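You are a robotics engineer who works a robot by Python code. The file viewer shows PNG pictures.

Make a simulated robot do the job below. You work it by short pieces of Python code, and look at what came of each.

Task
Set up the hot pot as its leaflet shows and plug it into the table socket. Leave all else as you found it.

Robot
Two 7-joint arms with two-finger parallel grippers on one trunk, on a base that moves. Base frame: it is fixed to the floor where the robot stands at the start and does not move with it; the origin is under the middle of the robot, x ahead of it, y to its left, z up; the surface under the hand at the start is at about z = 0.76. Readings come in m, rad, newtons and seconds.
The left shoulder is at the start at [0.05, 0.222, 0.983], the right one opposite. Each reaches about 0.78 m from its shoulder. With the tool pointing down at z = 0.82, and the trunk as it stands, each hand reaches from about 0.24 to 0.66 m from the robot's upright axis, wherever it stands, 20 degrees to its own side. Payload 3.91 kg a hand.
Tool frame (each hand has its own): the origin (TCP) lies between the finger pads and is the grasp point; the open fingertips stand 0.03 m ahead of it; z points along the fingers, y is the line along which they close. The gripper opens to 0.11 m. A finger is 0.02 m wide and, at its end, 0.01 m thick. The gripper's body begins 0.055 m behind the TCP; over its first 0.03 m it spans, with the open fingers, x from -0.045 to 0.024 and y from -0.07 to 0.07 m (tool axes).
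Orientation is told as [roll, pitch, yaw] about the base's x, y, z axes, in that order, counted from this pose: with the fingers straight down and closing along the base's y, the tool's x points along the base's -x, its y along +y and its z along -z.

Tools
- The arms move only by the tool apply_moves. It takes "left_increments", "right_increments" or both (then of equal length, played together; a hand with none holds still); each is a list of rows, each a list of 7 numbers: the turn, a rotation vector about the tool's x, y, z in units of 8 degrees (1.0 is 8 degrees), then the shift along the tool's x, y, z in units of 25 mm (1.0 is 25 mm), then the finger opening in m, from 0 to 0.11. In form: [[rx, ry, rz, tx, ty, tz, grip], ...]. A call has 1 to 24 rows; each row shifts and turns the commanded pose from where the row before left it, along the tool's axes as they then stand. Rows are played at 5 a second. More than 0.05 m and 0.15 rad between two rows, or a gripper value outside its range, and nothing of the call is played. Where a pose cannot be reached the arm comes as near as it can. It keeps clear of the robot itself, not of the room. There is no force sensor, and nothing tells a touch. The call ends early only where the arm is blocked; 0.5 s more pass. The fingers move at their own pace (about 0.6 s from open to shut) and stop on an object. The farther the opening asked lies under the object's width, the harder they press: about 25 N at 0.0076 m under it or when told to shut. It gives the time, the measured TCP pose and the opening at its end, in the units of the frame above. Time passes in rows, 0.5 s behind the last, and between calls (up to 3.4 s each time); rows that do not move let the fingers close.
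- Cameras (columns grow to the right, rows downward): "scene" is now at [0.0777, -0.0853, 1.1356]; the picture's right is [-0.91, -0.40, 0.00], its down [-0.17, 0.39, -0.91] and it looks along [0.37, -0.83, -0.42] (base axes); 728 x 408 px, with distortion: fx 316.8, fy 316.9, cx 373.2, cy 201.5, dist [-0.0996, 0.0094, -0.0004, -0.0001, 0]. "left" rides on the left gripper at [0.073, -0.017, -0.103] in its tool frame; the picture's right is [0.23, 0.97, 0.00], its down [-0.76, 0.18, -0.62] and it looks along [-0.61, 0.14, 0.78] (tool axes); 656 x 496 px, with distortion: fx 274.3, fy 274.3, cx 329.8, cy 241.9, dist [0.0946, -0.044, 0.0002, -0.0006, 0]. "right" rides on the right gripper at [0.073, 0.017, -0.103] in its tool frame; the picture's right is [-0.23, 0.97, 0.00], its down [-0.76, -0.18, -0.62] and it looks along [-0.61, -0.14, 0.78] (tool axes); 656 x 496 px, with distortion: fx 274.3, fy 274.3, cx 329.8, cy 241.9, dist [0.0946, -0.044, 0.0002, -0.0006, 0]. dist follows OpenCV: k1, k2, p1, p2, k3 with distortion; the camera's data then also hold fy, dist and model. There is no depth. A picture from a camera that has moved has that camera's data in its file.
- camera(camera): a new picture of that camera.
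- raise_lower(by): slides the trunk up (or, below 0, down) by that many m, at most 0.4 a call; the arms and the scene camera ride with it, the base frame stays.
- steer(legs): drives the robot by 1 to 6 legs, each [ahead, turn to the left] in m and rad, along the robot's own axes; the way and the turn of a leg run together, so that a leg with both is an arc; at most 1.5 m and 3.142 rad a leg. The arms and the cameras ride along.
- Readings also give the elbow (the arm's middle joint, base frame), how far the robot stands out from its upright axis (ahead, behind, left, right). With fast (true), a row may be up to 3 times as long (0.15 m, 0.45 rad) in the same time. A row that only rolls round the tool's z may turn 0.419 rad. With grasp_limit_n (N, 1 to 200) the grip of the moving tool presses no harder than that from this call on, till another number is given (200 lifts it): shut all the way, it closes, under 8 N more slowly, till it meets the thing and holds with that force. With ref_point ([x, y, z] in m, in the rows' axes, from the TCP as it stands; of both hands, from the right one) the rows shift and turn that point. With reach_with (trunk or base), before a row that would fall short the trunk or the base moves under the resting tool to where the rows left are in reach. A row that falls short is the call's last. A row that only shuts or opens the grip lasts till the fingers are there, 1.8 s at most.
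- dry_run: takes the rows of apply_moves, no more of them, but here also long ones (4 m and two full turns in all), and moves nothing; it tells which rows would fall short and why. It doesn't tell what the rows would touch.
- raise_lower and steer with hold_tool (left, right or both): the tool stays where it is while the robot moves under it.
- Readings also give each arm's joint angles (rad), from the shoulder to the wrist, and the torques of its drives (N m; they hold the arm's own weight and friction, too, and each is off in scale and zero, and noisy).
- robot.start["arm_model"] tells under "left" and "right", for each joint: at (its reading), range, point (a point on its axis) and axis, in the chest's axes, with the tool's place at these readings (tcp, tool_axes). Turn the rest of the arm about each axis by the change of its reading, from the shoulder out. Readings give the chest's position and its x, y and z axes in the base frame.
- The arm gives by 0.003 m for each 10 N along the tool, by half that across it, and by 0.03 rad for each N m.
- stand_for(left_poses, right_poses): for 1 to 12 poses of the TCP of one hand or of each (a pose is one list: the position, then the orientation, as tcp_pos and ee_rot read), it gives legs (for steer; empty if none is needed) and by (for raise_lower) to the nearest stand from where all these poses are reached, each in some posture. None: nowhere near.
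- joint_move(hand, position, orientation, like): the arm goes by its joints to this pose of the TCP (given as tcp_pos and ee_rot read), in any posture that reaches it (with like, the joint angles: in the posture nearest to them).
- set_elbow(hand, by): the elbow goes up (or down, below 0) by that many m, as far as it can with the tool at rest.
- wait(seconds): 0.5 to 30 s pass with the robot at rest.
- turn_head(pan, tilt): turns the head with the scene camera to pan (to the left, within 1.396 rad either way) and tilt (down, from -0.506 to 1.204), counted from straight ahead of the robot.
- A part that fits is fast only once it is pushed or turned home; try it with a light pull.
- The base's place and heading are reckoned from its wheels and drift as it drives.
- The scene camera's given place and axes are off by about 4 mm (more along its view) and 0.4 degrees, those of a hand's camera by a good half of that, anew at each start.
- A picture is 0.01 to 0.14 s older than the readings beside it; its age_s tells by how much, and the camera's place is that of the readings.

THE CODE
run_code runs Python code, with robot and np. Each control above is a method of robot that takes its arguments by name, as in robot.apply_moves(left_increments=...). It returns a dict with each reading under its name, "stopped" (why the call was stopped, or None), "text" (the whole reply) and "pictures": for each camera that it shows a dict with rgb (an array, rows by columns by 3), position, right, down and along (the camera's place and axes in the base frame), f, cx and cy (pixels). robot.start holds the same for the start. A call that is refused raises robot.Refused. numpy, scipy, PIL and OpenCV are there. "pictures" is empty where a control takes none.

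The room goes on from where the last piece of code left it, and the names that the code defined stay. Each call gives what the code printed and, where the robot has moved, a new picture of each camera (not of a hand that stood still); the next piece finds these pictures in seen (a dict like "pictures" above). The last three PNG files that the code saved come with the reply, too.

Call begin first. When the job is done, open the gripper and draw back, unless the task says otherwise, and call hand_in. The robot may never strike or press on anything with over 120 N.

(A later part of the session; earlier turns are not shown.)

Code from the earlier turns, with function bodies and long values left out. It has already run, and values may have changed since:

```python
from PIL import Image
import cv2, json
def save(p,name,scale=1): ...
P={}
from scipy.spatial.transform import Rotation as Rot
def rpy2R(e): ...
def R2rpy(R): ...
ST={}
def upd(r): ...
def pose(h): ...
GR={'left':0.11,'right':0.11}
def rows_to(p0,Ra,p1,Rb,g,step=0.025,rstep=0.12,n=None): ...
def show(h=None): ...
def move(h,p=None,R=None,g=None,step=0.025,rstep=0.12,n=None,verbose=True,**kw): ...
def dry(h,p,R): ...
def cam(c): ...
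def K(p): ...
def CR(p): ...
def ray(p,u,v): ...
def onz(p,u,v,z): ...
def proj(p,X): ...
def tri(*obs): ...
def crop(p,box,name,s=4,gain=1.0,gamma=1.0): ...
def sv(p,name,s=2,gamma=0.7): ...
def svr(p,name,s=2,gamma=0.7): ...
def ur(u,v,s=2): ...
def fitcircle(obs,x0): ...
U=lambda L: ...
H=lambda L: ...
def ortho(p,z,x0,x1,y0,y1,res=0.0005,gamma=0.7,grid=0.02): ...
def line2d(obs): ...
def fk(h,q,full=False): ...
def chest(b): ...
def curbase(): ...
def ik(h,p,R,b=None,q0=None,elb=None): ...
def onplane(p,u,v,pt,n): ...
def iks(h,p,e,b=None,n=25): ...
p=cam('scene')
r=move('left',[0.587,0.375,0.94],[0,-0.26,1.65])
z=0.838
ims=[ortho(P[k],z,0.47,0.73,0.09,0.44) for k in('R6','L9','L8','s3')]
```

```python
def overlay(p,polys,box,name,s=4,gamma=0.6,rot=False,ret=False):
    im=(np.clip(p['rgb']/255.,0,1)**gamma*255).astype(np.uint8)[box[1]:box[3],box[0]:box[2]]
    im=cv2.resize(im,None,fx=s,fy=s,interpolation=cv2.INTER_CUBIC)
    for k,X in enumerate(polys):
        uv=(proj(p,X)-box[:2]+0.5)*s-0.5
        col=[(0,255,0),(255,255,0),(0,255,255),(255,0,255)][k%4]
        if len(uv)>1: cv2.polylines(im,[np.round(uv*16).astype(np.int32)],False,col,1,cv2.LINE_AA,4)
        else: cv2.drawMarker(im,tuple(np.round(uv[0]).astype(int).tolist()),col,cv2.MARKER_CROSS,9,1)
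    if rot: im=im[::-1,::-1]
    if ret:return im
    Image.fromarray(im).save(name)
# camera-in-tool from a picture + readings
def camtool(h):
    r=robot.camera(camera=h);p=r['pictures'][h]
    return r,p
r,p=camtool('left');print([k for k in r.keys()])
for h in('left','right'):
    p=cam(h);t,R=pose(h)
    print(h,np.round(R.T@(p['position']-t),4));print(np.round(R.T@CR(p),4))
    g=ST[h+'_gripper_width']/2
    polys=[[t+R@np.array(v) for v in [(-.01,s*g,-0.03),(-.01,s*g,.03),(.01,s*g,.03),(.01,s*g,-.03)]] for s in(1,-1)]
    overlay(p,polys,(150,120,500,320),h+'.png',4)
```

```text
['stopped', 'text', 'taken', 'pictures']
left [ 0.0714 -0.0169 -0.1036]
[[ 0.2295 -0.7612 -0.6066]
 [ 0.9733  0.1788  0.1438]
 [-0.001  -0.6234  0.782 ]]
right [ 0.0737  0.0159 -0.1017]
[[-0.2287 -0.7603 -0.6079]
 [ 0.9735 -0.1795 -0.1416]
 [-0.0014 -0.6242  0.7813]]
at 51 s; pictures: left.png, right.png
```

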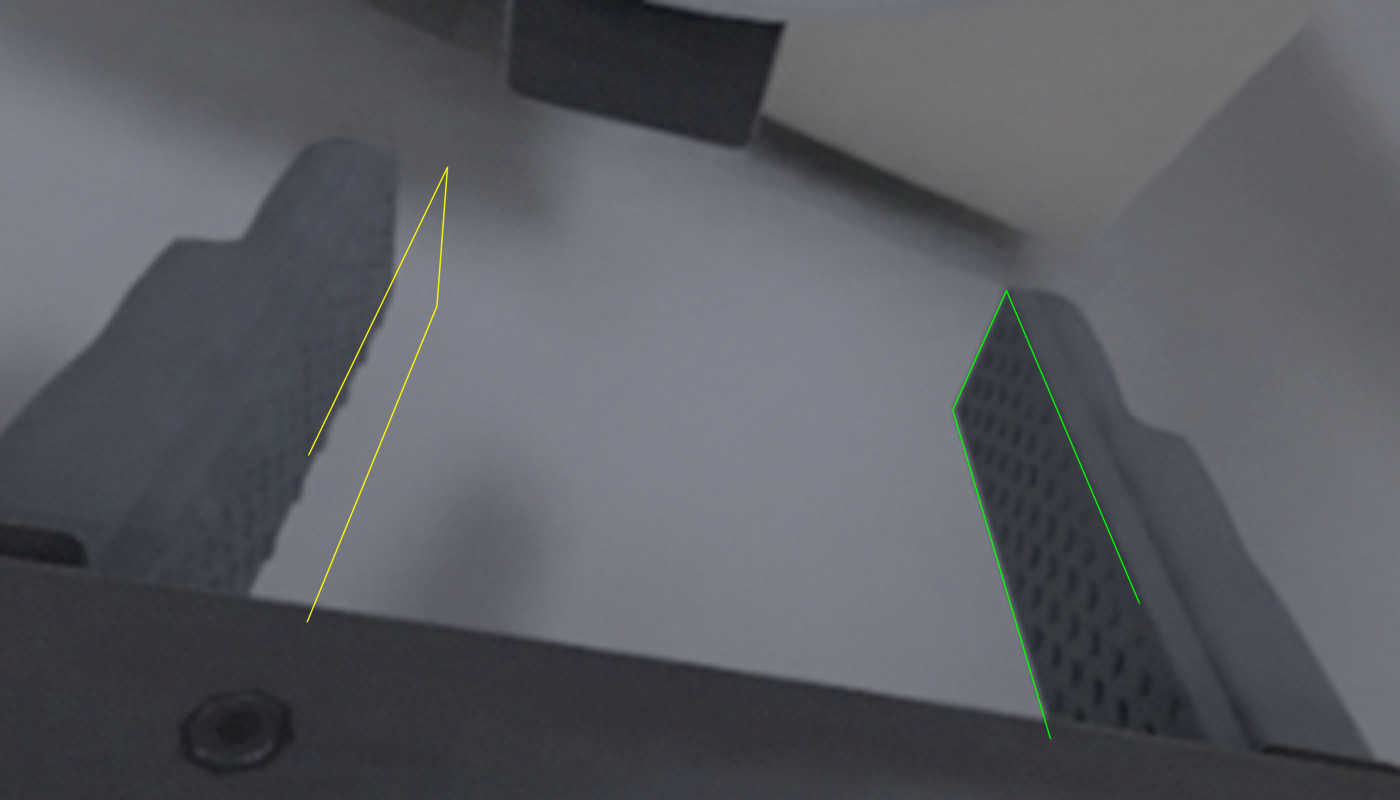

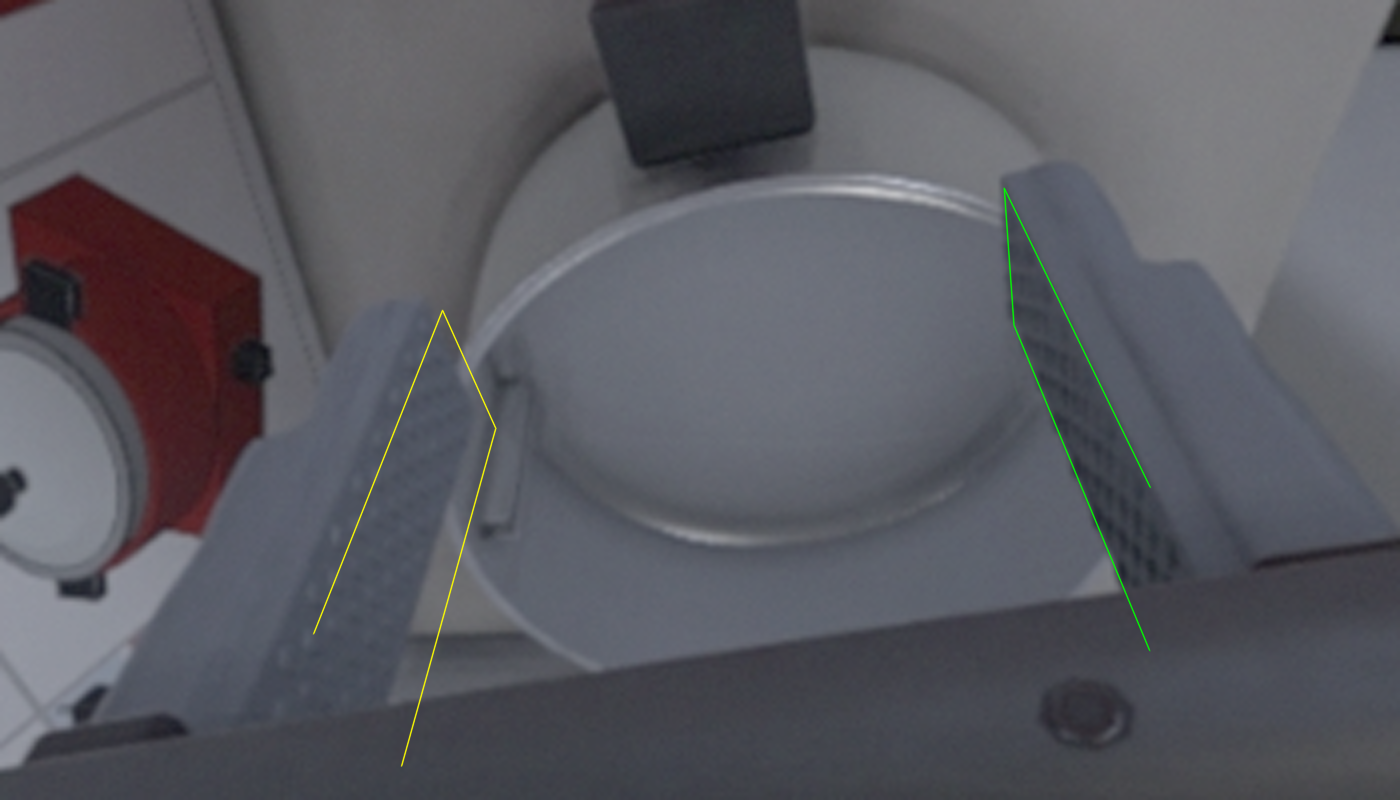

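```python
for i in range(3):
    r=upd(robot.wait(seconds=0.5))
    for h in('left','right'):
        p=cam(h);t,R=pose(h);a,Ra=fk(h,ST[h+'_joint angles']);Rc=np.array(ST['chest axes']).T
        print(h,t,ST[h+'_ee_rot'],'cam',p['position'],np.round(R.T@(p['position']-t),4),'fk',np.round(Rc@a+ST['chest position'],4),np.round(R2rpy(Rc@Ra),3))
print(ST['chest axes'],ST['chest position'],ST['robot x, y, heading'])
for k in P: print(k,P[k]['position'],end='; ')
```

```text
left [0.5857 0.3737 0.9385] [-0.001, -0.262, 1.647] cam [0.6097 0.2794 1.0201] [ 0.0714 -0.0169 -0.1036] fk [0.5859 0.3749 0.9397] [-1.000e-03 -2.610e-01  1.649e+00]
right [0.6104 0.11   0.9979] [0.006, -0.098, 1.65] cam [0.6019 0.0258 1.0921] [ 0.0736  0.0157 -0.1018] fk [0.6106 0.1099 0.9979] [ 0.006 -0.097  1.65 ]
left [0.5857 0.3737 0.9385] [-0.001, -0.262, 1.649] cam [0.6097 0.2795 1.0201] [ 0.0714 -0.0167 -0.1036] fk [0.5859 0.3749 0.9397] [-1.000e-03 -2.610e-01  1.649e+00]
right [0.6104 0.11   0.998 ] [0.006, -0.098, 1.65] cam [0.6019 0.0258 1.0921] [ 0.0737  0.0157 -0.1017] fk [0.6106 0.1099 0.9979] [ 0.006 -0.097  1.65 ]
left [0.5857 0.3737 0.9385] [-0.001, -0.262, 1.649] cam [0.6097 0.2794 1.0201] [ 0.0715 -0.0167 -0.1036] fk [0.5861 0.3752 0.9398] [-0.002 -0.262  1.65 ]
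right [0.6104 0.11   0.9979] [0.006, -0.098, 1.65] cam [0.6019 0.0258 1.0921] [ 0.0736  0.0157 -0.1018] fk [0.6106 0.1099 0.9979] [ 0.006 -0.097  1.65 ]
[[0.9803, 0.1975, 0.0], [-0.1975, 0.9803, 0.0], [0.0, 0.0, 1.0]] [0.0935, -0.0182, 1.1863] [0.0917, -0.0175, 0.198]
0 [ 0.1184 -0.0429  1.1204]; 1 [0.1294 0.     1.1207]; 2 [0.1138 0.0505 1.1207]; hi0 [0.1249 0.0129 1.3092]; L0 [ 0.3856 -0.0614  1.2791]; R0 [ 0.2778 -0.417   1.2849]; wall [0.077  0.0727 1.301 ]; hi1 [ 0.1172 -0.0374  1.3091]; L1 [0.4552 0.1353 1.1387]; L2 [0.5559 0.1565 1.0561]; L3 [0.5777 0.1543 1.0409]; L4 [0.4974 0.2028 1.1598]; L5 [ 0.4866 -0.0151  1.211 ]; down [0.0963 0.     1.2782]; R1 [ 0.2823 -0.4315  1.2043]; R2 [ 0.3567 -0.3727  1.0825]; s_pre [ 0.1221 -0.0167  1.3083]; L6 [0.4832 0.0202 1.1405]; R3 [ 0.4213 -0.3745  1.1608]; s2 [ 0.2116 -0.0026  1.3003]; L7 [0.5648 0.0987 1.1401]; R4 [ 0.5802 -0.3024  1.161 ]; L8 [0.6086 0.2047 1.0825]; R5 [ 0.5636 -0.1417  1.1695]; R6 [0.6006 0.0259 1.093 ]; L9 [0.6097 0.2794 1.0201]; s3 [ 0.2115 -0.0028  1.3027];
at 52 s; pictures: scene
```

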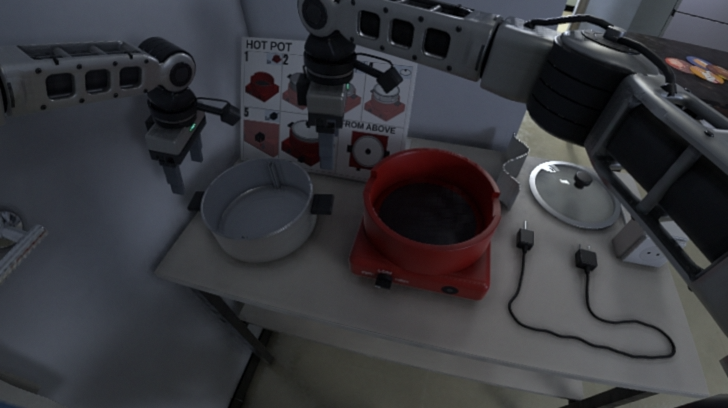

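```python
import itertools, time
sift=cv2.SIFT_create(contrastThreshold=0.015)
def cname(p):
    return p.get('cam')
for k in P:
    P[k]['cam']='scene' if P[k]['rgb'].shape[1]==728 else ('left' if str(k)[0]=='L' else 'right')
    P[k].setdefault('stand',1 if k in('s2','s3','L7','L8','L9','R4','R5','R6') else 0)
def gmask(c):
    m=np.full((496,656),255,np.uint8)
    if c=='left':
        cv2.fillPoly(m,[np.array([(0,225),(55,225),(90,195),(140,160),(190,135),(255,145),(255,265),(405,290),(380,220),(400,182),(450,192),(495,235),(560,312),(656,400),(656,496),(0,496)])],0)
    else:
        cv2.fillPoly(m,[np.array([(0,410),(90,310),(165,235),(210,192),(255,187),(272,215),(255,285),(420,260),(395,190),(395,152),(460,143),(510,172),(570,232),(620,260),(656,320),(656,496),(0,496)])],0)
    return m
def feats(p):
    if 'feat' in p:return p['feat']
    g=cv2.cvtColor(p['rgb'],cv2.COLOR_RGB2GRAY).astype(np.float32);g=np.clip((g/np.percentile(g,90))**0.7*200,0,255).astype(np.uint8)
    m=None if p['cam']=='scene' else gmask(p['cam'])
    kp,de=sift.detectAndCompute(g,m)
    p['feat']=(np.array([k.pt for k in kp])-0.25,de);return p['feat']
def und(p,uv): 
    x=cv2.undistortPointsIter(np.array(uv,float).reshape(-1,1,2),K(p),np.array(p['dist'],float),None,None,(3,50,1e-9))[:,0]
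    return np.c_[x,np.ones(len(x))]
def tracks(keys,thr=0.006):
    par={}
    def find(a):
        while par.setdefault(a,a)!=a:a=par[a]
        return a
    bf=cv2.BFMatcher()
    for a,b in itertools.combinations(keys,2):
        pa,pb=P[a],P[b]
        if np.linalg.norm(pa['position']-pb['position'])<0.03:continue
        (ka,da),(kb,db)=feats(pa),feats(pb)
        for m,n in bf.knnMatch(da,db,k=2):
            if m.distance>0.75*n.distance:continue
            X,e=tri((pa,*ka[m.queryIdx]),(pb,*kb[m.trainIdx]))
            if max(e)<thr*1000 and 0.3<X[0]<1.0 and -0.65<X[1]<0.5 and 0.74<X[2]<1.07:
                par[find((a,tuple(np.round(ka[m.queryIdx],2))))]=find((b,tuple(np.round(kb[m.trainIdx],2))))
    T={}
    for a in list(par):T.setdefault(find(a),[]).append(a)
    out=[]
    for t in T.values():
        if len(set(k for k,_ in t))<len(t):continue
        X,e=tri(*[(P[k],*uv) for k,uv in t])
        if max(e)<10:out.append((t,X))
    return out
t0=time.time();TR=tracks(list(P));print(len(TR),time.time()-t0)
from collections import Counter
print(Counter(k for t,_ in TR for k,_ in t))
```

```text
974 16.228793621063232
Counter({'hi1': 299, 'hi0': 282, 'L1': 243, 's2': 228, 1: 227, 0: 225, 'L2': 220, 's3': 177, 'wall': 167, 's_pre': 157, 'down': 139, 2: 133, 'L3': 116, 'R6': 89, 'L6': 72, 'L0': 55, 'L5': 52, 'L7': 50, 'R1': 39, 'R0': 28, 'R2': 24, 'L8': 24, 'L4': 19, 'R3': 19, 'R5': 18, 'R4': 12, 'L9': 11})
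at 52 s; pictures: none, as the robot has not moved
```

```python
from scipy.sparse import lil_matrix
CT={'left':(np.array([0.073,-0.017,-0.103]),np.array([[0.2295,-0.7612,-0.6066],[0.9733,0.1788,0.1438],[-0.001,-0.6234,0.782]])),
    'right':(np.array([0.073,0.017,-0.103]),np.array([[-0.2287,-0.7603,-0.6079],[0.9735,-0.1795,-0.1416],[-0.0014,-0.6242,0.7813]]))}
for h in CT: CT[h]=(CT[h][0],Rot.from_matrix(CT[h][1]).as_matrix())
c4=lambda u,v:(u/4+150-0.375,v/4+120-0.375)
FING={'left':[((1,1,.0747),c4(1007,291)),((-1,1,.0747),c4(953,410)),((1,-1,.0747),c4(398,158)),((-1,-1,.0747),c4(393,285)),
              ((1,1,.1099),ur(441,594)),((-1,1,.1099),ur(475,537)),((1,-1,.1099),ur(893,690)),((-1,-1,.1099),ur(889,615))],
      'right':[((1,1,.0749),c4(1001,178)),((-1,1,.0749),c4(1007,312)),((1,-1,.0749),c4(422,300)),((-1,-1,.0749),c4(476,415)),
              ((1,1,.1101),ur(438,682)),((-1,1,.1101),ur(438,607)),((1,-1,.1101),ur(864,590)),((-1,-1,.1101),ur(833,538))]}
def BA(TR,nst=2):
    keys=sorted(set(k for t,_ in TR for k,_ in t),key=str);ki={k:i for i,k in enumerate(keys)}
    cams=['left','right','scene']
    oi=np.array([ki[k] for t,_ in TR for k,_ in t]);pi=np.array([j for j,(t,_) in enumerate(TR) for _ in t])
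    xn=np.array([und(P[k],[uv])[0,:2] for t,_ in TR for k,uv in t]);ff=np.array([P[k]['f'] for t,_ in TR for k,uv in t])
    C0=np.array([P[k]['position'] for k in keys]);Rr=Rot.from_matrix(np.array([CR(P[k]) for k in keys])).as_matrix()
    ci=np.array([cams.index(P[k]['cam']) for k in keys]);st=np.array([P[k]['stand'] for k in keys])
    nk=len(keys);o1=18;o2=o1+3*nst;o3=o2+3;o4=o3+6*nk
    fx={h:np.array([und(P['L0'],[uv])[0,:2] for _,uv in FING[h]]) for h in FING}
    def poses(x):
        cc=x[:18].reshape(3,6);dr=x[o1:o2].reshape(nst,3);pn=x[o3:o4].reshape(nk,6)
        C=C0+np.einsum('kij,kj->ki',Rr,cc[ci,:3])*1e-3+pn[:,:3]*1e-3
        R=Rot.from_rotvec(pn[:,3:]*1e-3).as_matrix()@Rr@Rot.from_rotvec(cc[ci,3:]*1e-3).as_matrix()
        D=Rot.from_euler('z',dr[st,2:3]*1e-3).as_matrix()
        return np.einsum('kij,kj->ki',D,C)+np.c_[dr[st,:2]*1e-3,np.zeros(nk)],D@R
    def f(x):
        C,R=poses(x);X=x[o4:].reshape(-1,3)*1e-3
        Xc=np.einsum('nji,nj->ni',R[oi],X[pi]-C[oi]);r=(Xc[:,:2]/Xc[:,2:]-xn)*ff[:,None]/0.5
        r=r/np.sqrt(np.sqrt(1+(r**2).sum(1,keepdims=True)/1.0))**1.5
        cc=x[:18].reshape(3,6);pad=x[o2:o3];fr=[]
        for i,h in enumerate(['left','right']):
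            Cc=CT[h][0]+CT[h][1]@cc[i,:3]*1e-3;Rc=CT[h][1]@Rot.from_rotvec(cc[i,3:]*1e-3).as_matrix()
            F=np.array([[a*(0.01+pad[0]*1e-3),b*(g/2+pad[1]*1e-3),0.03+pad[2]*1e-3] for (a,b,g),_ in FING[h]])
            Fc=(F-Cc)@Rc;fr.append(((Fc[:,:2]/Fc[:,2:]-fx[h])*274/0.8).ravel())
        pr=np.r_[cc[0]/[2,2,3,4,4,4],cc[1]/[2,2,3,4,4,4],cc[2]/[4,4,6,7,7,7],(x[o1:o2].reshape(nst,3)/np.array([[0.01]*3 if s!=REF else [0.01]*3 for s in range(nst)])*np.array([[1 if s==REF else 0.0005] for s in range(nst)])).ravel(),pad/[1,1.5,1.5],(x[o3:o4].reshape(nk,6)/[1,1,1,3,3,3]).ravel()]
        return np.r_[r.ravel(),np.concatenate(fr),pr]
    x0=np.r_[np.zeros(o4),np.array([X for _,X in TR]).ravel()*1000]
    n=len(f(x0));S=lil_matrix((n,len(x0)),dtype=int)
    for m in range(len(oi)):
        k=oi[m];cols=list(range(ci[k]*6,ci[k]*6+6))+list(range(o1+3*st[k],o1+3*st[k]+3))+list(range(o3+6*k,o3+6*k+6))+list(range(o4+3*pi[m],o4+3*pi[m]+3))
        S[2*m,cols]=1;S[2*m+1,cols]=1
    b=2*len(oi);nf=sum(2*len(FING[h]) for h in FING)
    S[b:b+nf,:12]=1;S[b:b+nf,o2:o3]=1
    for i in range(o4):S[b+nf+i,i]=1
    from scipy.optimize._numdiff import approx_derivative,group_columns
    from scipy.sparse.linalg import spsolve
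    from scipy.sparse import identity
    S=S.tocsr();gr=group_columns(S);x=x0.copy();lam=1e-4;c=(f(x)**2).sum()
    for it in range(25):
        r=f(x);J=approx_derivative(f,x,method='2-point',abs_step=1e-3,sparsity=(S,gr)).tocsc()
        A=(J.T@J).tocsc();dx=spsolve(A+lam*identity(len(x),format='csc'),-J.T@r);c2=(f(x+dx)**2).sum()
        if c2<c:
            x=x+dx;lam/=3
            if c-c2<0.05:break
            c=c2
        else:lam*=10
    r=f(x);print('cost',c,'nobs',len(oi),'med',np.median(np.abs(r[:b]))*0.5,'fing',np.round(r[b:b+nf]*0.8,1))
    print('cam corr',np.round(x[:18].reshape(3,6),1),'drift',np.round(x[o1:o2],1),'pad',np.round(x[o2:o3],1))
    print('pose noise rms',np.round(np.sqrt((x[o3:o4].reshape(nk,6)**2).mean(0)),2))
    C,R=poses(x)
    return dict(cc={c:x[:18].reshape(3,6)[i] for i,c in enumerate(cams)},poses={k:(C[i],R[i]) for k,i in ki.items()},X=x[o4:].reshape(-1,3)*1e-3,drift=x[o1:o2].reshape(nst,3),pad=x[o2:o3])
REF=1
t0=time.time();B=BA(TR);print(time.time()-t0)
```

```text
cost 1738.6026461937465 nobs 3125 med 0.09632501672678948 fing [ 0.2 -0.3  0.4 -0.2  0.1 -0.4 -0.2  2.9 -1.3  0.1 -0.1  0.7  0.6 -0.9
  0.4 -1.5 -0.  -0.1  0.5 -0.6 -0.4 -0.2 -0.9 -0.5  0.5  1.3 -0.5 -1.7
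  0.4  0.   0.1  1.7]
cam corr [[ 2.6  1.6  7.8  2.2 -2.3  2. ]
 [ 0.2  0.4  0.9 -2.7  3.7 -7.5]
 [-2.3  0.3 -3.2 -0.2  2.9 -0.7]] drift [ 1.1  0.1 -1.9  0.   0.   0. ] pad [-0.5  1.1 -0.7]
pose noise rms [0.29 0.46 0.35 1.14 0.97 0.98]
20.585183143615723
at 52 s; pictures: none, as the robot has not moved
```

```python
CC=B['cc']
def corr(p,c):
    q=dict(p);R=Rot.from_matrix(CR(p)).as_matrix();cc=CC[c]
    q['position']=np.array(p['position'])+R@cc[:3]*1e-3;R=R@Rot.from_rotvec(cc[3:]*1e-3).as_matrix()
    q['right'],q['down'],q['along']=R.T;q['cam']=c;q['raw']=p;return q
Q={}
for k,(C,R) in B['poses'].items():
    q=dict(P[k]);q['position']=C;q['right'],q['down'],q['along']=R.T;Q[k]=q
def cam(c): return corr(robot.camera(camera=c)['pictures'][c],c)
z=0.902
ims=[ortho(Q[k],z,0.45,0.73,-0.21,0.08) for k in('R4','R5','s2','L5')]
Image.fromarray(np.vstack([np.hstack(ims[:2]),np.hstack(ims[2:])])).save('a.png')
z=0.834
ims=[ortho(Q[k],z,0.47,0.73,0.09,0.44) for k in('R6','L9','L4','s3')]
Image.fromarray(np.vstack([np.hstack(ims[:2]),np.hstack(ims[2:])])).save('b.png')
print('table FL',tri((Q['L4'],*ur(228,853)),(Q['L5'],*ur(28,760)),(Q['L0'],607,146),(Q['s2'],308/2,545/2),(Q['hi0'],383/2,556/2)))
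```

```text
table FL (array([0.45734629, 0.46502664, 0.75853299]), [1.3, 1.5, 5.0, 4.7, 3.4])
at 52 s; pictures: a.png, b.png
```

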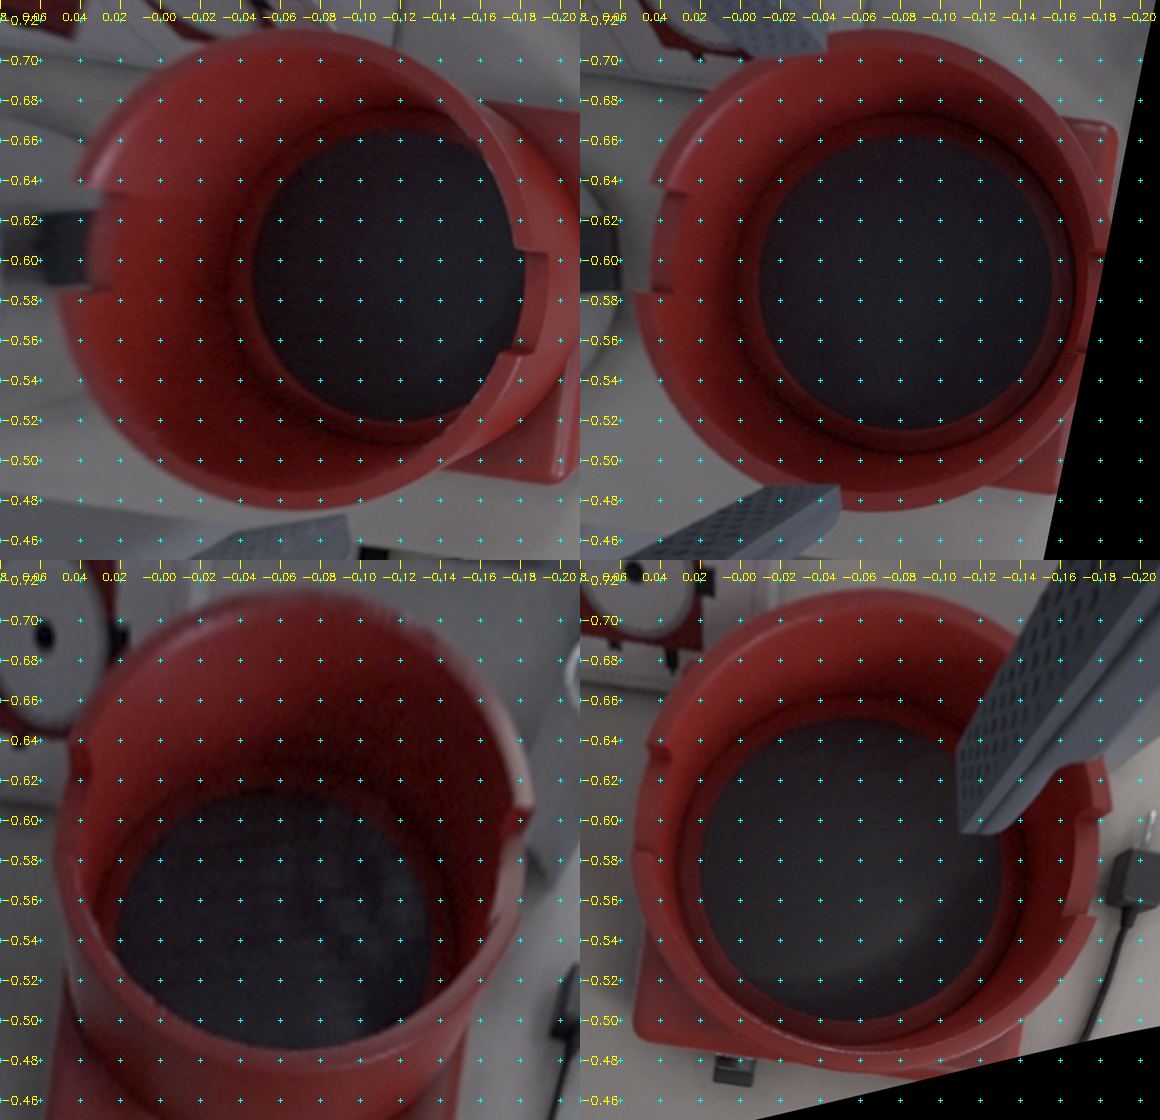

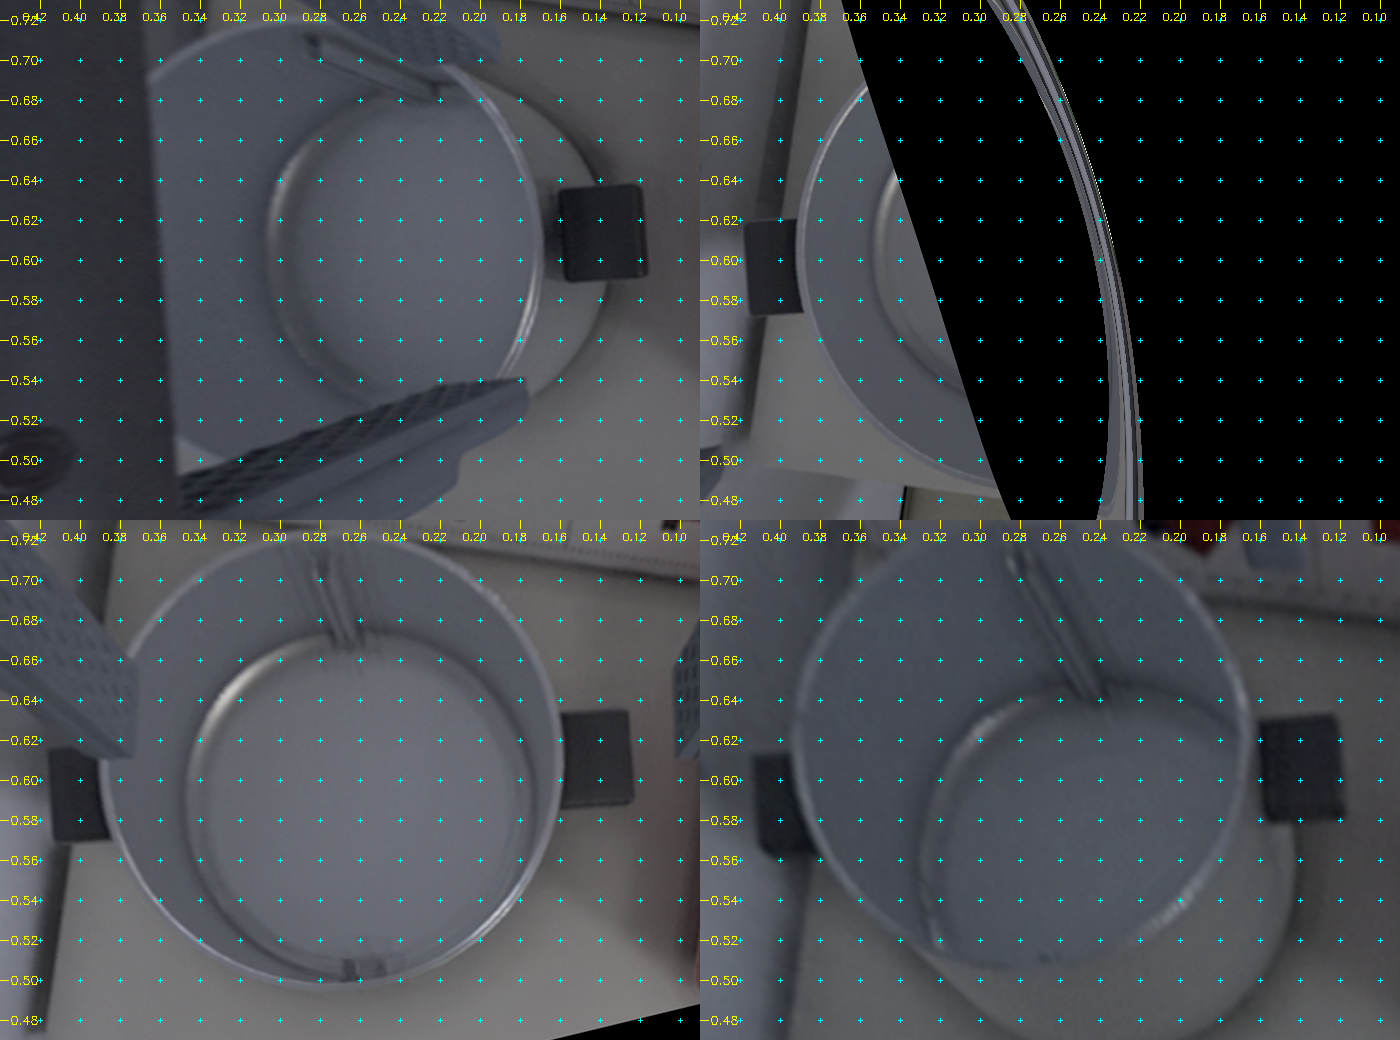

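```python
def o2w(px,py,z,x1,y1,res=0.0005): return np.array([x1-py*res,y1-px*res,z])
def back(k,px,py,z,x1,y1): return (Q[k],*proj(Q[k],o2w(px,py,z,x1,y1))[0])
bb=lambda k,px,py: back(k,px%700,py%520,0.834,0.73,0.44)
print('R far out',tri(bb('R6',640,184),bb('L4',629,710),bb('s3',1338,714),(Q['L5'],*ur(529,586))))
print('R near out',tri(bb('R6',644,277),bb('L4',634,803),bb('s3',1345,810),(Q['L5'],*ur(513,647))))
print('L far out',tri(bb('L9',744,223),bb('L4',48,748),bb('s3',753,756)))
print('L near out',tri(bb('L9',750,316),bb('L4',54,842),bb('s3',760,848)))
def circ(c,r,z,n=90):
    a=np.linspace(0,2*np.pi,n);return np.c_[c[0]+r*np.cos(a),c[1]+r*np.sin(a),np.full(n,z)]
print('pot rim',fitcircle([(Q['L4'],U([(600,476),(700,497),(770,570),(790,660),(770,750),(690,832),(590,861),(490,840),(420,760),(398,670),(500,503)])),
 (Q['L5'],U([(133,640),(160,715),(240,749),(330,728),(410,670),(462,595)])),
 (Q['s2'],H([(540,315),(600,330),(628,385),(590,445),(500,477),(430,468),(400,420),(430,350)])),(Q['L9'],[(250,100),(350,125),(450,107),(520,62),(190,50)])],[0.6,0.25,0.85,0.1]))
ab=lambda k,px,py: proj(Q[k],o2w(px%580,py%560,0.902,0.73,0.08))[0]
print('plate',fitcircle([(Q['R5'],[ab('R5',*q) for q in[(905,135),(1053,280),(905,428),(758,283)]]),(Q['R4'],[ab('R4',*q) for q in[(398,128),(251,275),(398,421)]]),(Q['L5'],[ab('L5',*q) for q in[(850,717),(699,870),(850,1021),(1002,870)]]),(Q['s2'],[ab('s2',*q) for q in[(270,793),(117,935),(430,935)]])],[0.6,-0.07,0.83,0.09]))
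ims=[overlay(Q[k],[circ((0.595,-0.0665),0.12,0.901),circ((0.595,-0.0665),0.11,0.901),circ((0.604,0.269),0.109,0.851)],b,'',3,ret=True) for k,b in(('R5',(170,0,490,270)),('s2',(190,120,510,300)))]
Image.fromarray(np.vstack(ims)).save('a.png')
```

```text
R far out (array([0.6385807 , 0.12373248, 0.82787319]), [1.5, 1.0, 1.1, 2.6])
R near out (array([0.5916629 , 0.12068183, 0.82634015]), [0.4, 1.1, 1.2, 2.0])
L far out (array([0.61902478, 0.42175454, 0.82615465]), [1.5, 0.5, 1.0])
L near out (array([0.57089701, 0.41736654, 0.82770448]), [1.7, 0.6, 1.5])
pot rim (array([0.6064, 0.2722, 0.8476, 0.1119]), array([-3.2, -0.1,  0.2,  0.3,  2.2,  0.8, -0.6, -0.9, -3.9, -2.6, -1.3,
       -2. , -2.7, -0.4, -1. , -3.3, -2.1, -4.7, -0.3,  4.2,  4.5, -1.5,
        1. , -2. ,  3.5,  5. ,  0.5,  4. ,  2.9,  3.5]))
plate (array([ 0.5961, -0.0665,  0.827 ,  0.0942]), array([-0. ,  0.2, -0.7,  0.3,  0.5,  0.7,  0. ,  0.6,  0.7,  0.6, -0.2,
       -0.9, -1.7, -0.1]))
at 52 s; pictures: a.png
```

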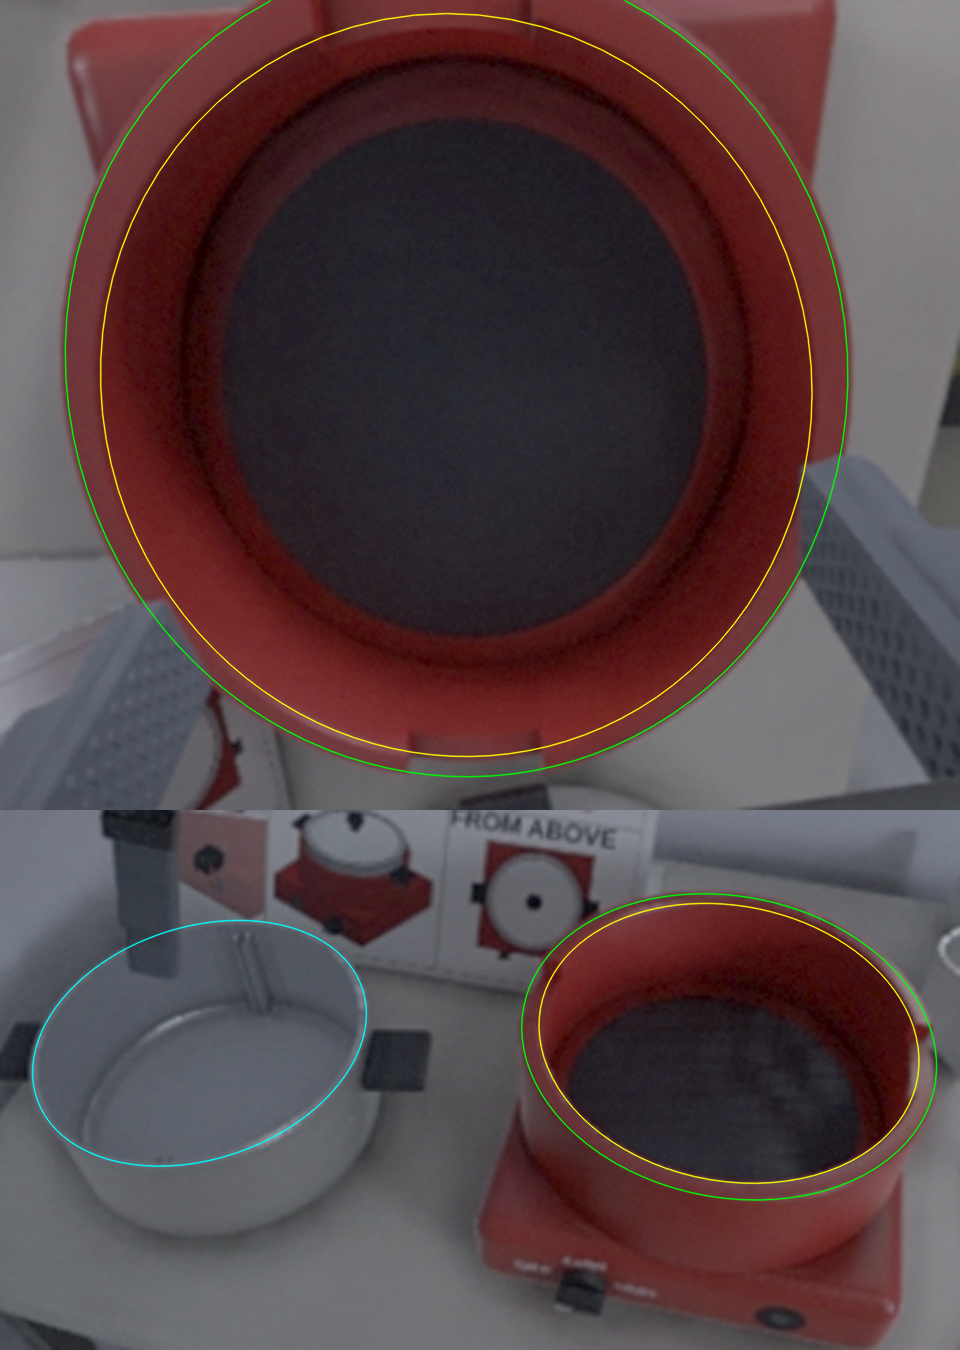

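```python
print('corner',line2d([(Q['L1'],*ur(484,430)),(Q['L2'],*ur(458,405)),(Q['hi0'],570/2,128/2),(Q['hi1'],40/2,180/2),(Q[2],912/2,15/2),(Q[1],420/2,10/2)])[0])
def meas(h):
    t,R=pose(h);a,Ra=fk(h,ST[h+'_joint angles']);Rc=np.array(ST['chest axes']).T
    Rc=Rot.from_matrix(Rc).as_matrix()
    t2=Rc@a+ST['chest position'];R2=Rot.from_matrix(Rc@Ra).as_matrix()
    return (t+t2)/2,Rot.from_matrix(np.array([R,R2])).mean().as_matrix()
CMD={h:meas(h) for h in('left','right')}
def toR(R):
    R=np.array(R,float);return rpy2R(R) if R.shape==(3,) else R
def path_rows(h,poses,g):
    p0,Ra=CMD[h];rows=[]
    for p,R in poses:
        rows.append([float(x) for x in np.r_[Rot.from_matrix(Ra.T@R).as_rotvec()/np.radians(8),Ra.T@(p-p0)/0.025,g]]);p0,Ra=p,R
    return rows
def interp(h,p,R,n):
    p0,Ra=CMD[h];rv=Rot.from_matrix(Ra.T@R).as_rotvec()
    return [(p0+(p-p0)*(i+1)/n,Ra@Rot.from_rotvec(rv*(i+1)/n).as_matrix()) for i in range(n)]
def report(h,gain):
    t,R=meas(h);p,Rc=CMD[h];e=t-p;er=Rot.from_matrix(R@Rc.T).as_rotvec()
    print(h,'cmd',np.round(p,4),np.round(R2rpy(Rc),3),'dev mm',np.round(e*1000,1),'mrad',np.round(er*1000),'g',ST[h+'_gripper_width'],'\n   q',ST[h+'_joint angles'],'elb',ST[h+'_elbow'],'tq',ST[h+'_joint torques'])
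    if np.linalg.norm(e)>0.012 and gain>0: gain=1
    CMD[h]=(p+gain*e,Rot.from_rotvec(er*gain).as_matrix()@Rc)
def play(paths,gain=0.3,**kw):
    n=len(next(iter(paths.values())))
    for i in range(0,n,24):
        r=upd(robot.apply_moves(**{h+'_increments':path_rows(h,ps[i:i+24],GR[h]) for h,ps in paths.items()},**kw))
        for h,ps in paths.items():CMD[h]=ps[i:i+24][-1]
        if r['stopped']:
            print('STOPPED',r['stopped'])
            for h in paths: report(h,1)
            return r
    for h in paths: report(h,gain)
    return r
def go(step=0.025,rstep=0.12,gain=0.3,n=None,hold=0,kw={},**T):
    T2={};m=1
    for h,v in T.items():
        p=CMD[h][0] if v[0] is None else np.array(v[0],float);R=CMD[h][1] if len(v)<2 or v[1] is None else toR(v[1])
        if len(v)>2:GR[h]=v[2]
        T2[h]=(p,R);m=max(m,int(np.ceil(max(np.linalg.norm(p-CMD[h][0])/step,Rot.from_matrix(CMD[h][1].T@R).magnitude()/rstep))))
    return play({h:interp(h,*v,n or m)+[v]*hold for h,v in T2.items()},gain,**kw)
POT=np.array([0.605,0.270,0.823]);PYAW=np.radians(3.85)
def grips(c,yaw):
    ax=np.array([-np.sin(yaw),np.cos(yaw),0]);out={}
    for h,s,lean in(('left',1,-0.28),('right',-1,-0.24)):
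        R=rpy2R([0,lean,yaw+np.pi/2]);out[h]=(c+s*0.139*ax-0.013*R[:,2],R)
    return out
G=grips(POT+[0,0,0.065],PYAW)
r=go(left=(G['left'][0]+[0,-0.01,0],G['left'][1],0.07),right=(*G['right'],0.07),step=0.015)
def look(names=('left','right','scene'),tag=None):
    out={c:cam(c) for c in names}
    if tag:
        for c in out:Q[c[0].upper()+tag]=out[c]
    return out
V=look(tag='10')
def handle(c,yaw,s,z):
    ax=np.array([-np.sin(yaw),np.cos(yaw),0]);ay=np.array([np.cos(yaw),np.sin(yaw),0]);c=np.array([c[0],c[1],z])
    return [c+s*ax*a+ay*b for a,b in[(0.11,.0235),(0.149,.0235),(0.149,-.0235),(0.11,-.0235)]]
ims=[overlay(V[h],[handle(POT,PYAW,s,0.829),circ(POT,0.109,0.851)],(150,20,500,290),'',2,ret=True) for h,s in(('left',1),('right',-1))]
Image.fromarray(np.hstack(ims)).save('a.png')
```

```text
corner [1.01581384 0.40349117]
left cmd [0.5959 0.3951 0.9005] [ 0.    -0.28   1.638] dev mm [ 0.1 -0.1  0. ] mrad [-4.  1.  2.] g 0.0698 
   q [1.642, 0.504, -2.143, 1.038, 1.644, -1.25, 1.983] elb [0.3366, 0.3889, 1.1945] tq [16.15, -0.51, 2.96, -1.5, -0.39, -0.23, 0.11]
right cmd [0.6145 0.1282 0.9006] [ 0.    -0.24   1.638] dev mm [-0.9 -1.2 -0.2] mrad [ 2. -7. -3.] g 0.0699 
   q [1.316, 0.054, -1.473, 0.96, 1.436, -1.283, -0.555] elb [0.4686, -0.1663, 1.1155] tq [14.22, -2.27, 3.94, 1.18, 0.13, 0.3, 0.14]
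code21:8: RuntimeWarning: invalid value encountered in cast
  if len(uv)>1: cv2.polylines(im,[np.round(uv*16).astype(np.int32)],False,col,1,cv2.LINE_AA,4)
at 54 s; pictures: scene, right, left, a.png
```

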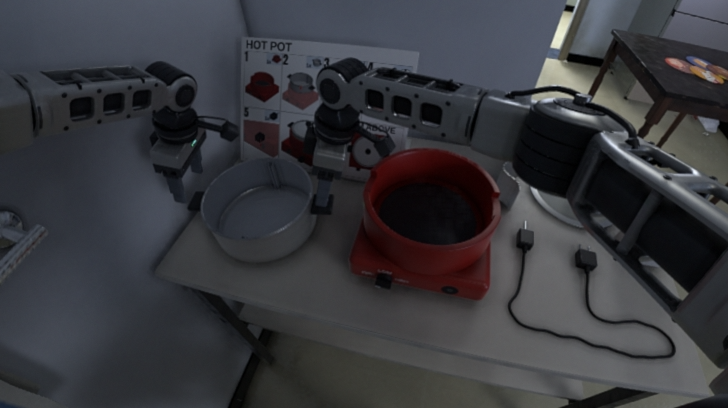

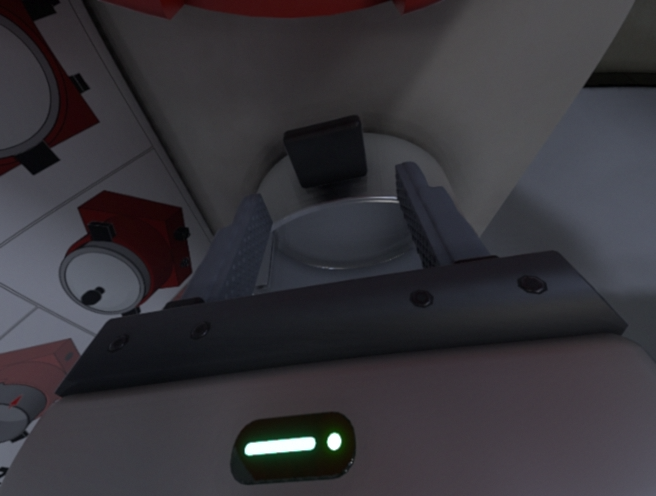

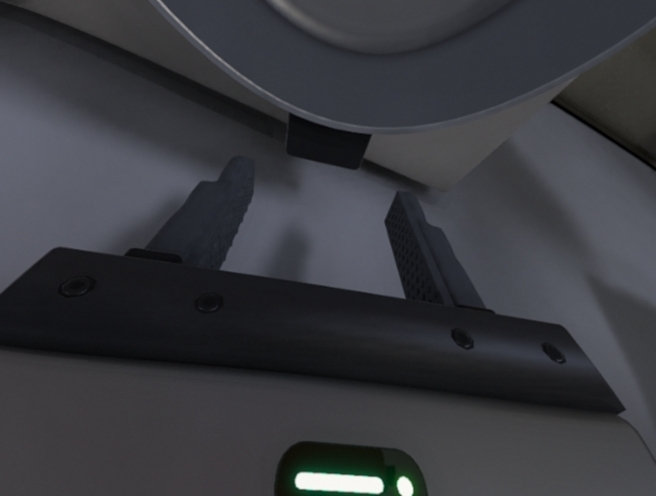

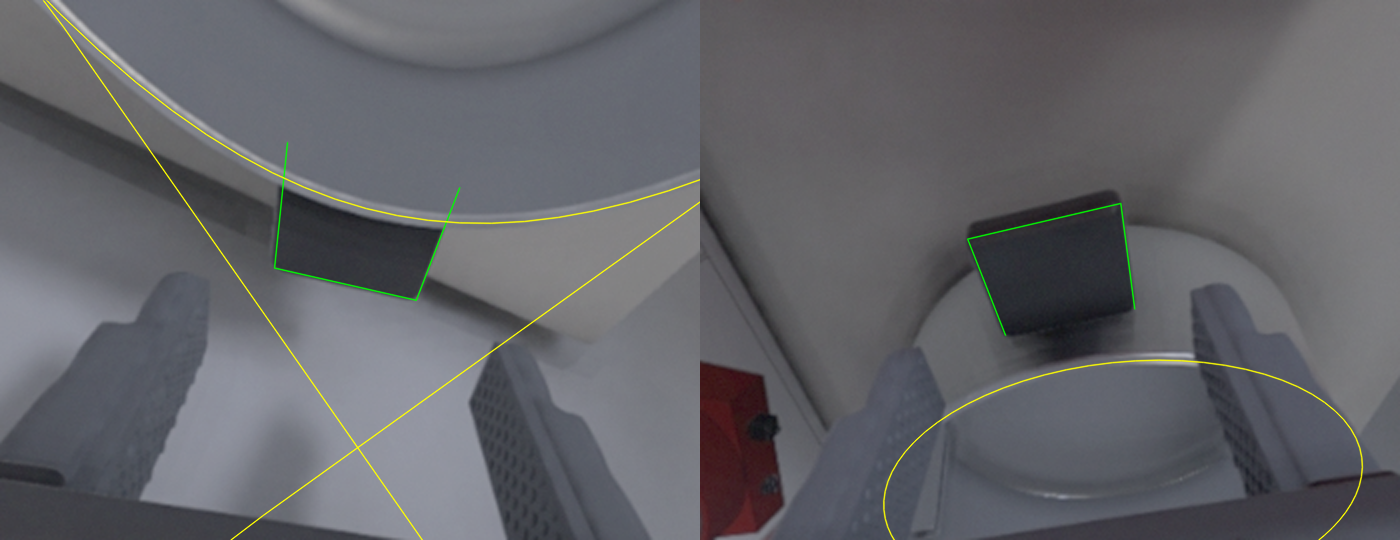

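```python
G=grips(POT,PYAW)
r=go(left=(*G['left'],0.07),right=(*G['right'],0.07),step=0.01)
V=look(tag='11')
ims=[overlay(V[h],[handle(POT,PYAW,s,0.829)],(150,60,500,330),'',2,ret=True) for h,s in(('left',1),('right',-1))]
Image.fromarray(np.hstack(ims)).save('a.png');crop(V['scene'],(130,60,420,280),'b.png',4,1.2,0.7)
```

```text
left cmd [0.5959 0.4051 0.8355] [ 0.    -0.28   1.638] dev mm [-0.6  0.1 -0.9] mrad [-3.  2.  3.] g 0.0698 
   q [1.478, 0.443, -2.145, 0.866, 1.635, -1.14, 1.929] elb [0.3428, 0.3731, 1.1508] tq [16.58, -0.3, 2.68, -1.21, -0.26, -0.03, 0.05]
right cmd [0.6145 0.1282 0.8356] [ 0.    -0.24   1.638] dev mm [-0.  -0.4  0.4] mrad [-1.  2. -2.] g 0.0699 
   q [1.211, -0.019, -1.511, 0.782, 1.419, -1.171, -0.661] elb [0.4582, -0.1455, 1.0878] tq [13.72, -3.11, 3.17, 1.4, 0.15, 0.33, 0.11]
at 56 s; pictures: scene, right, left, a.png, b.png
```

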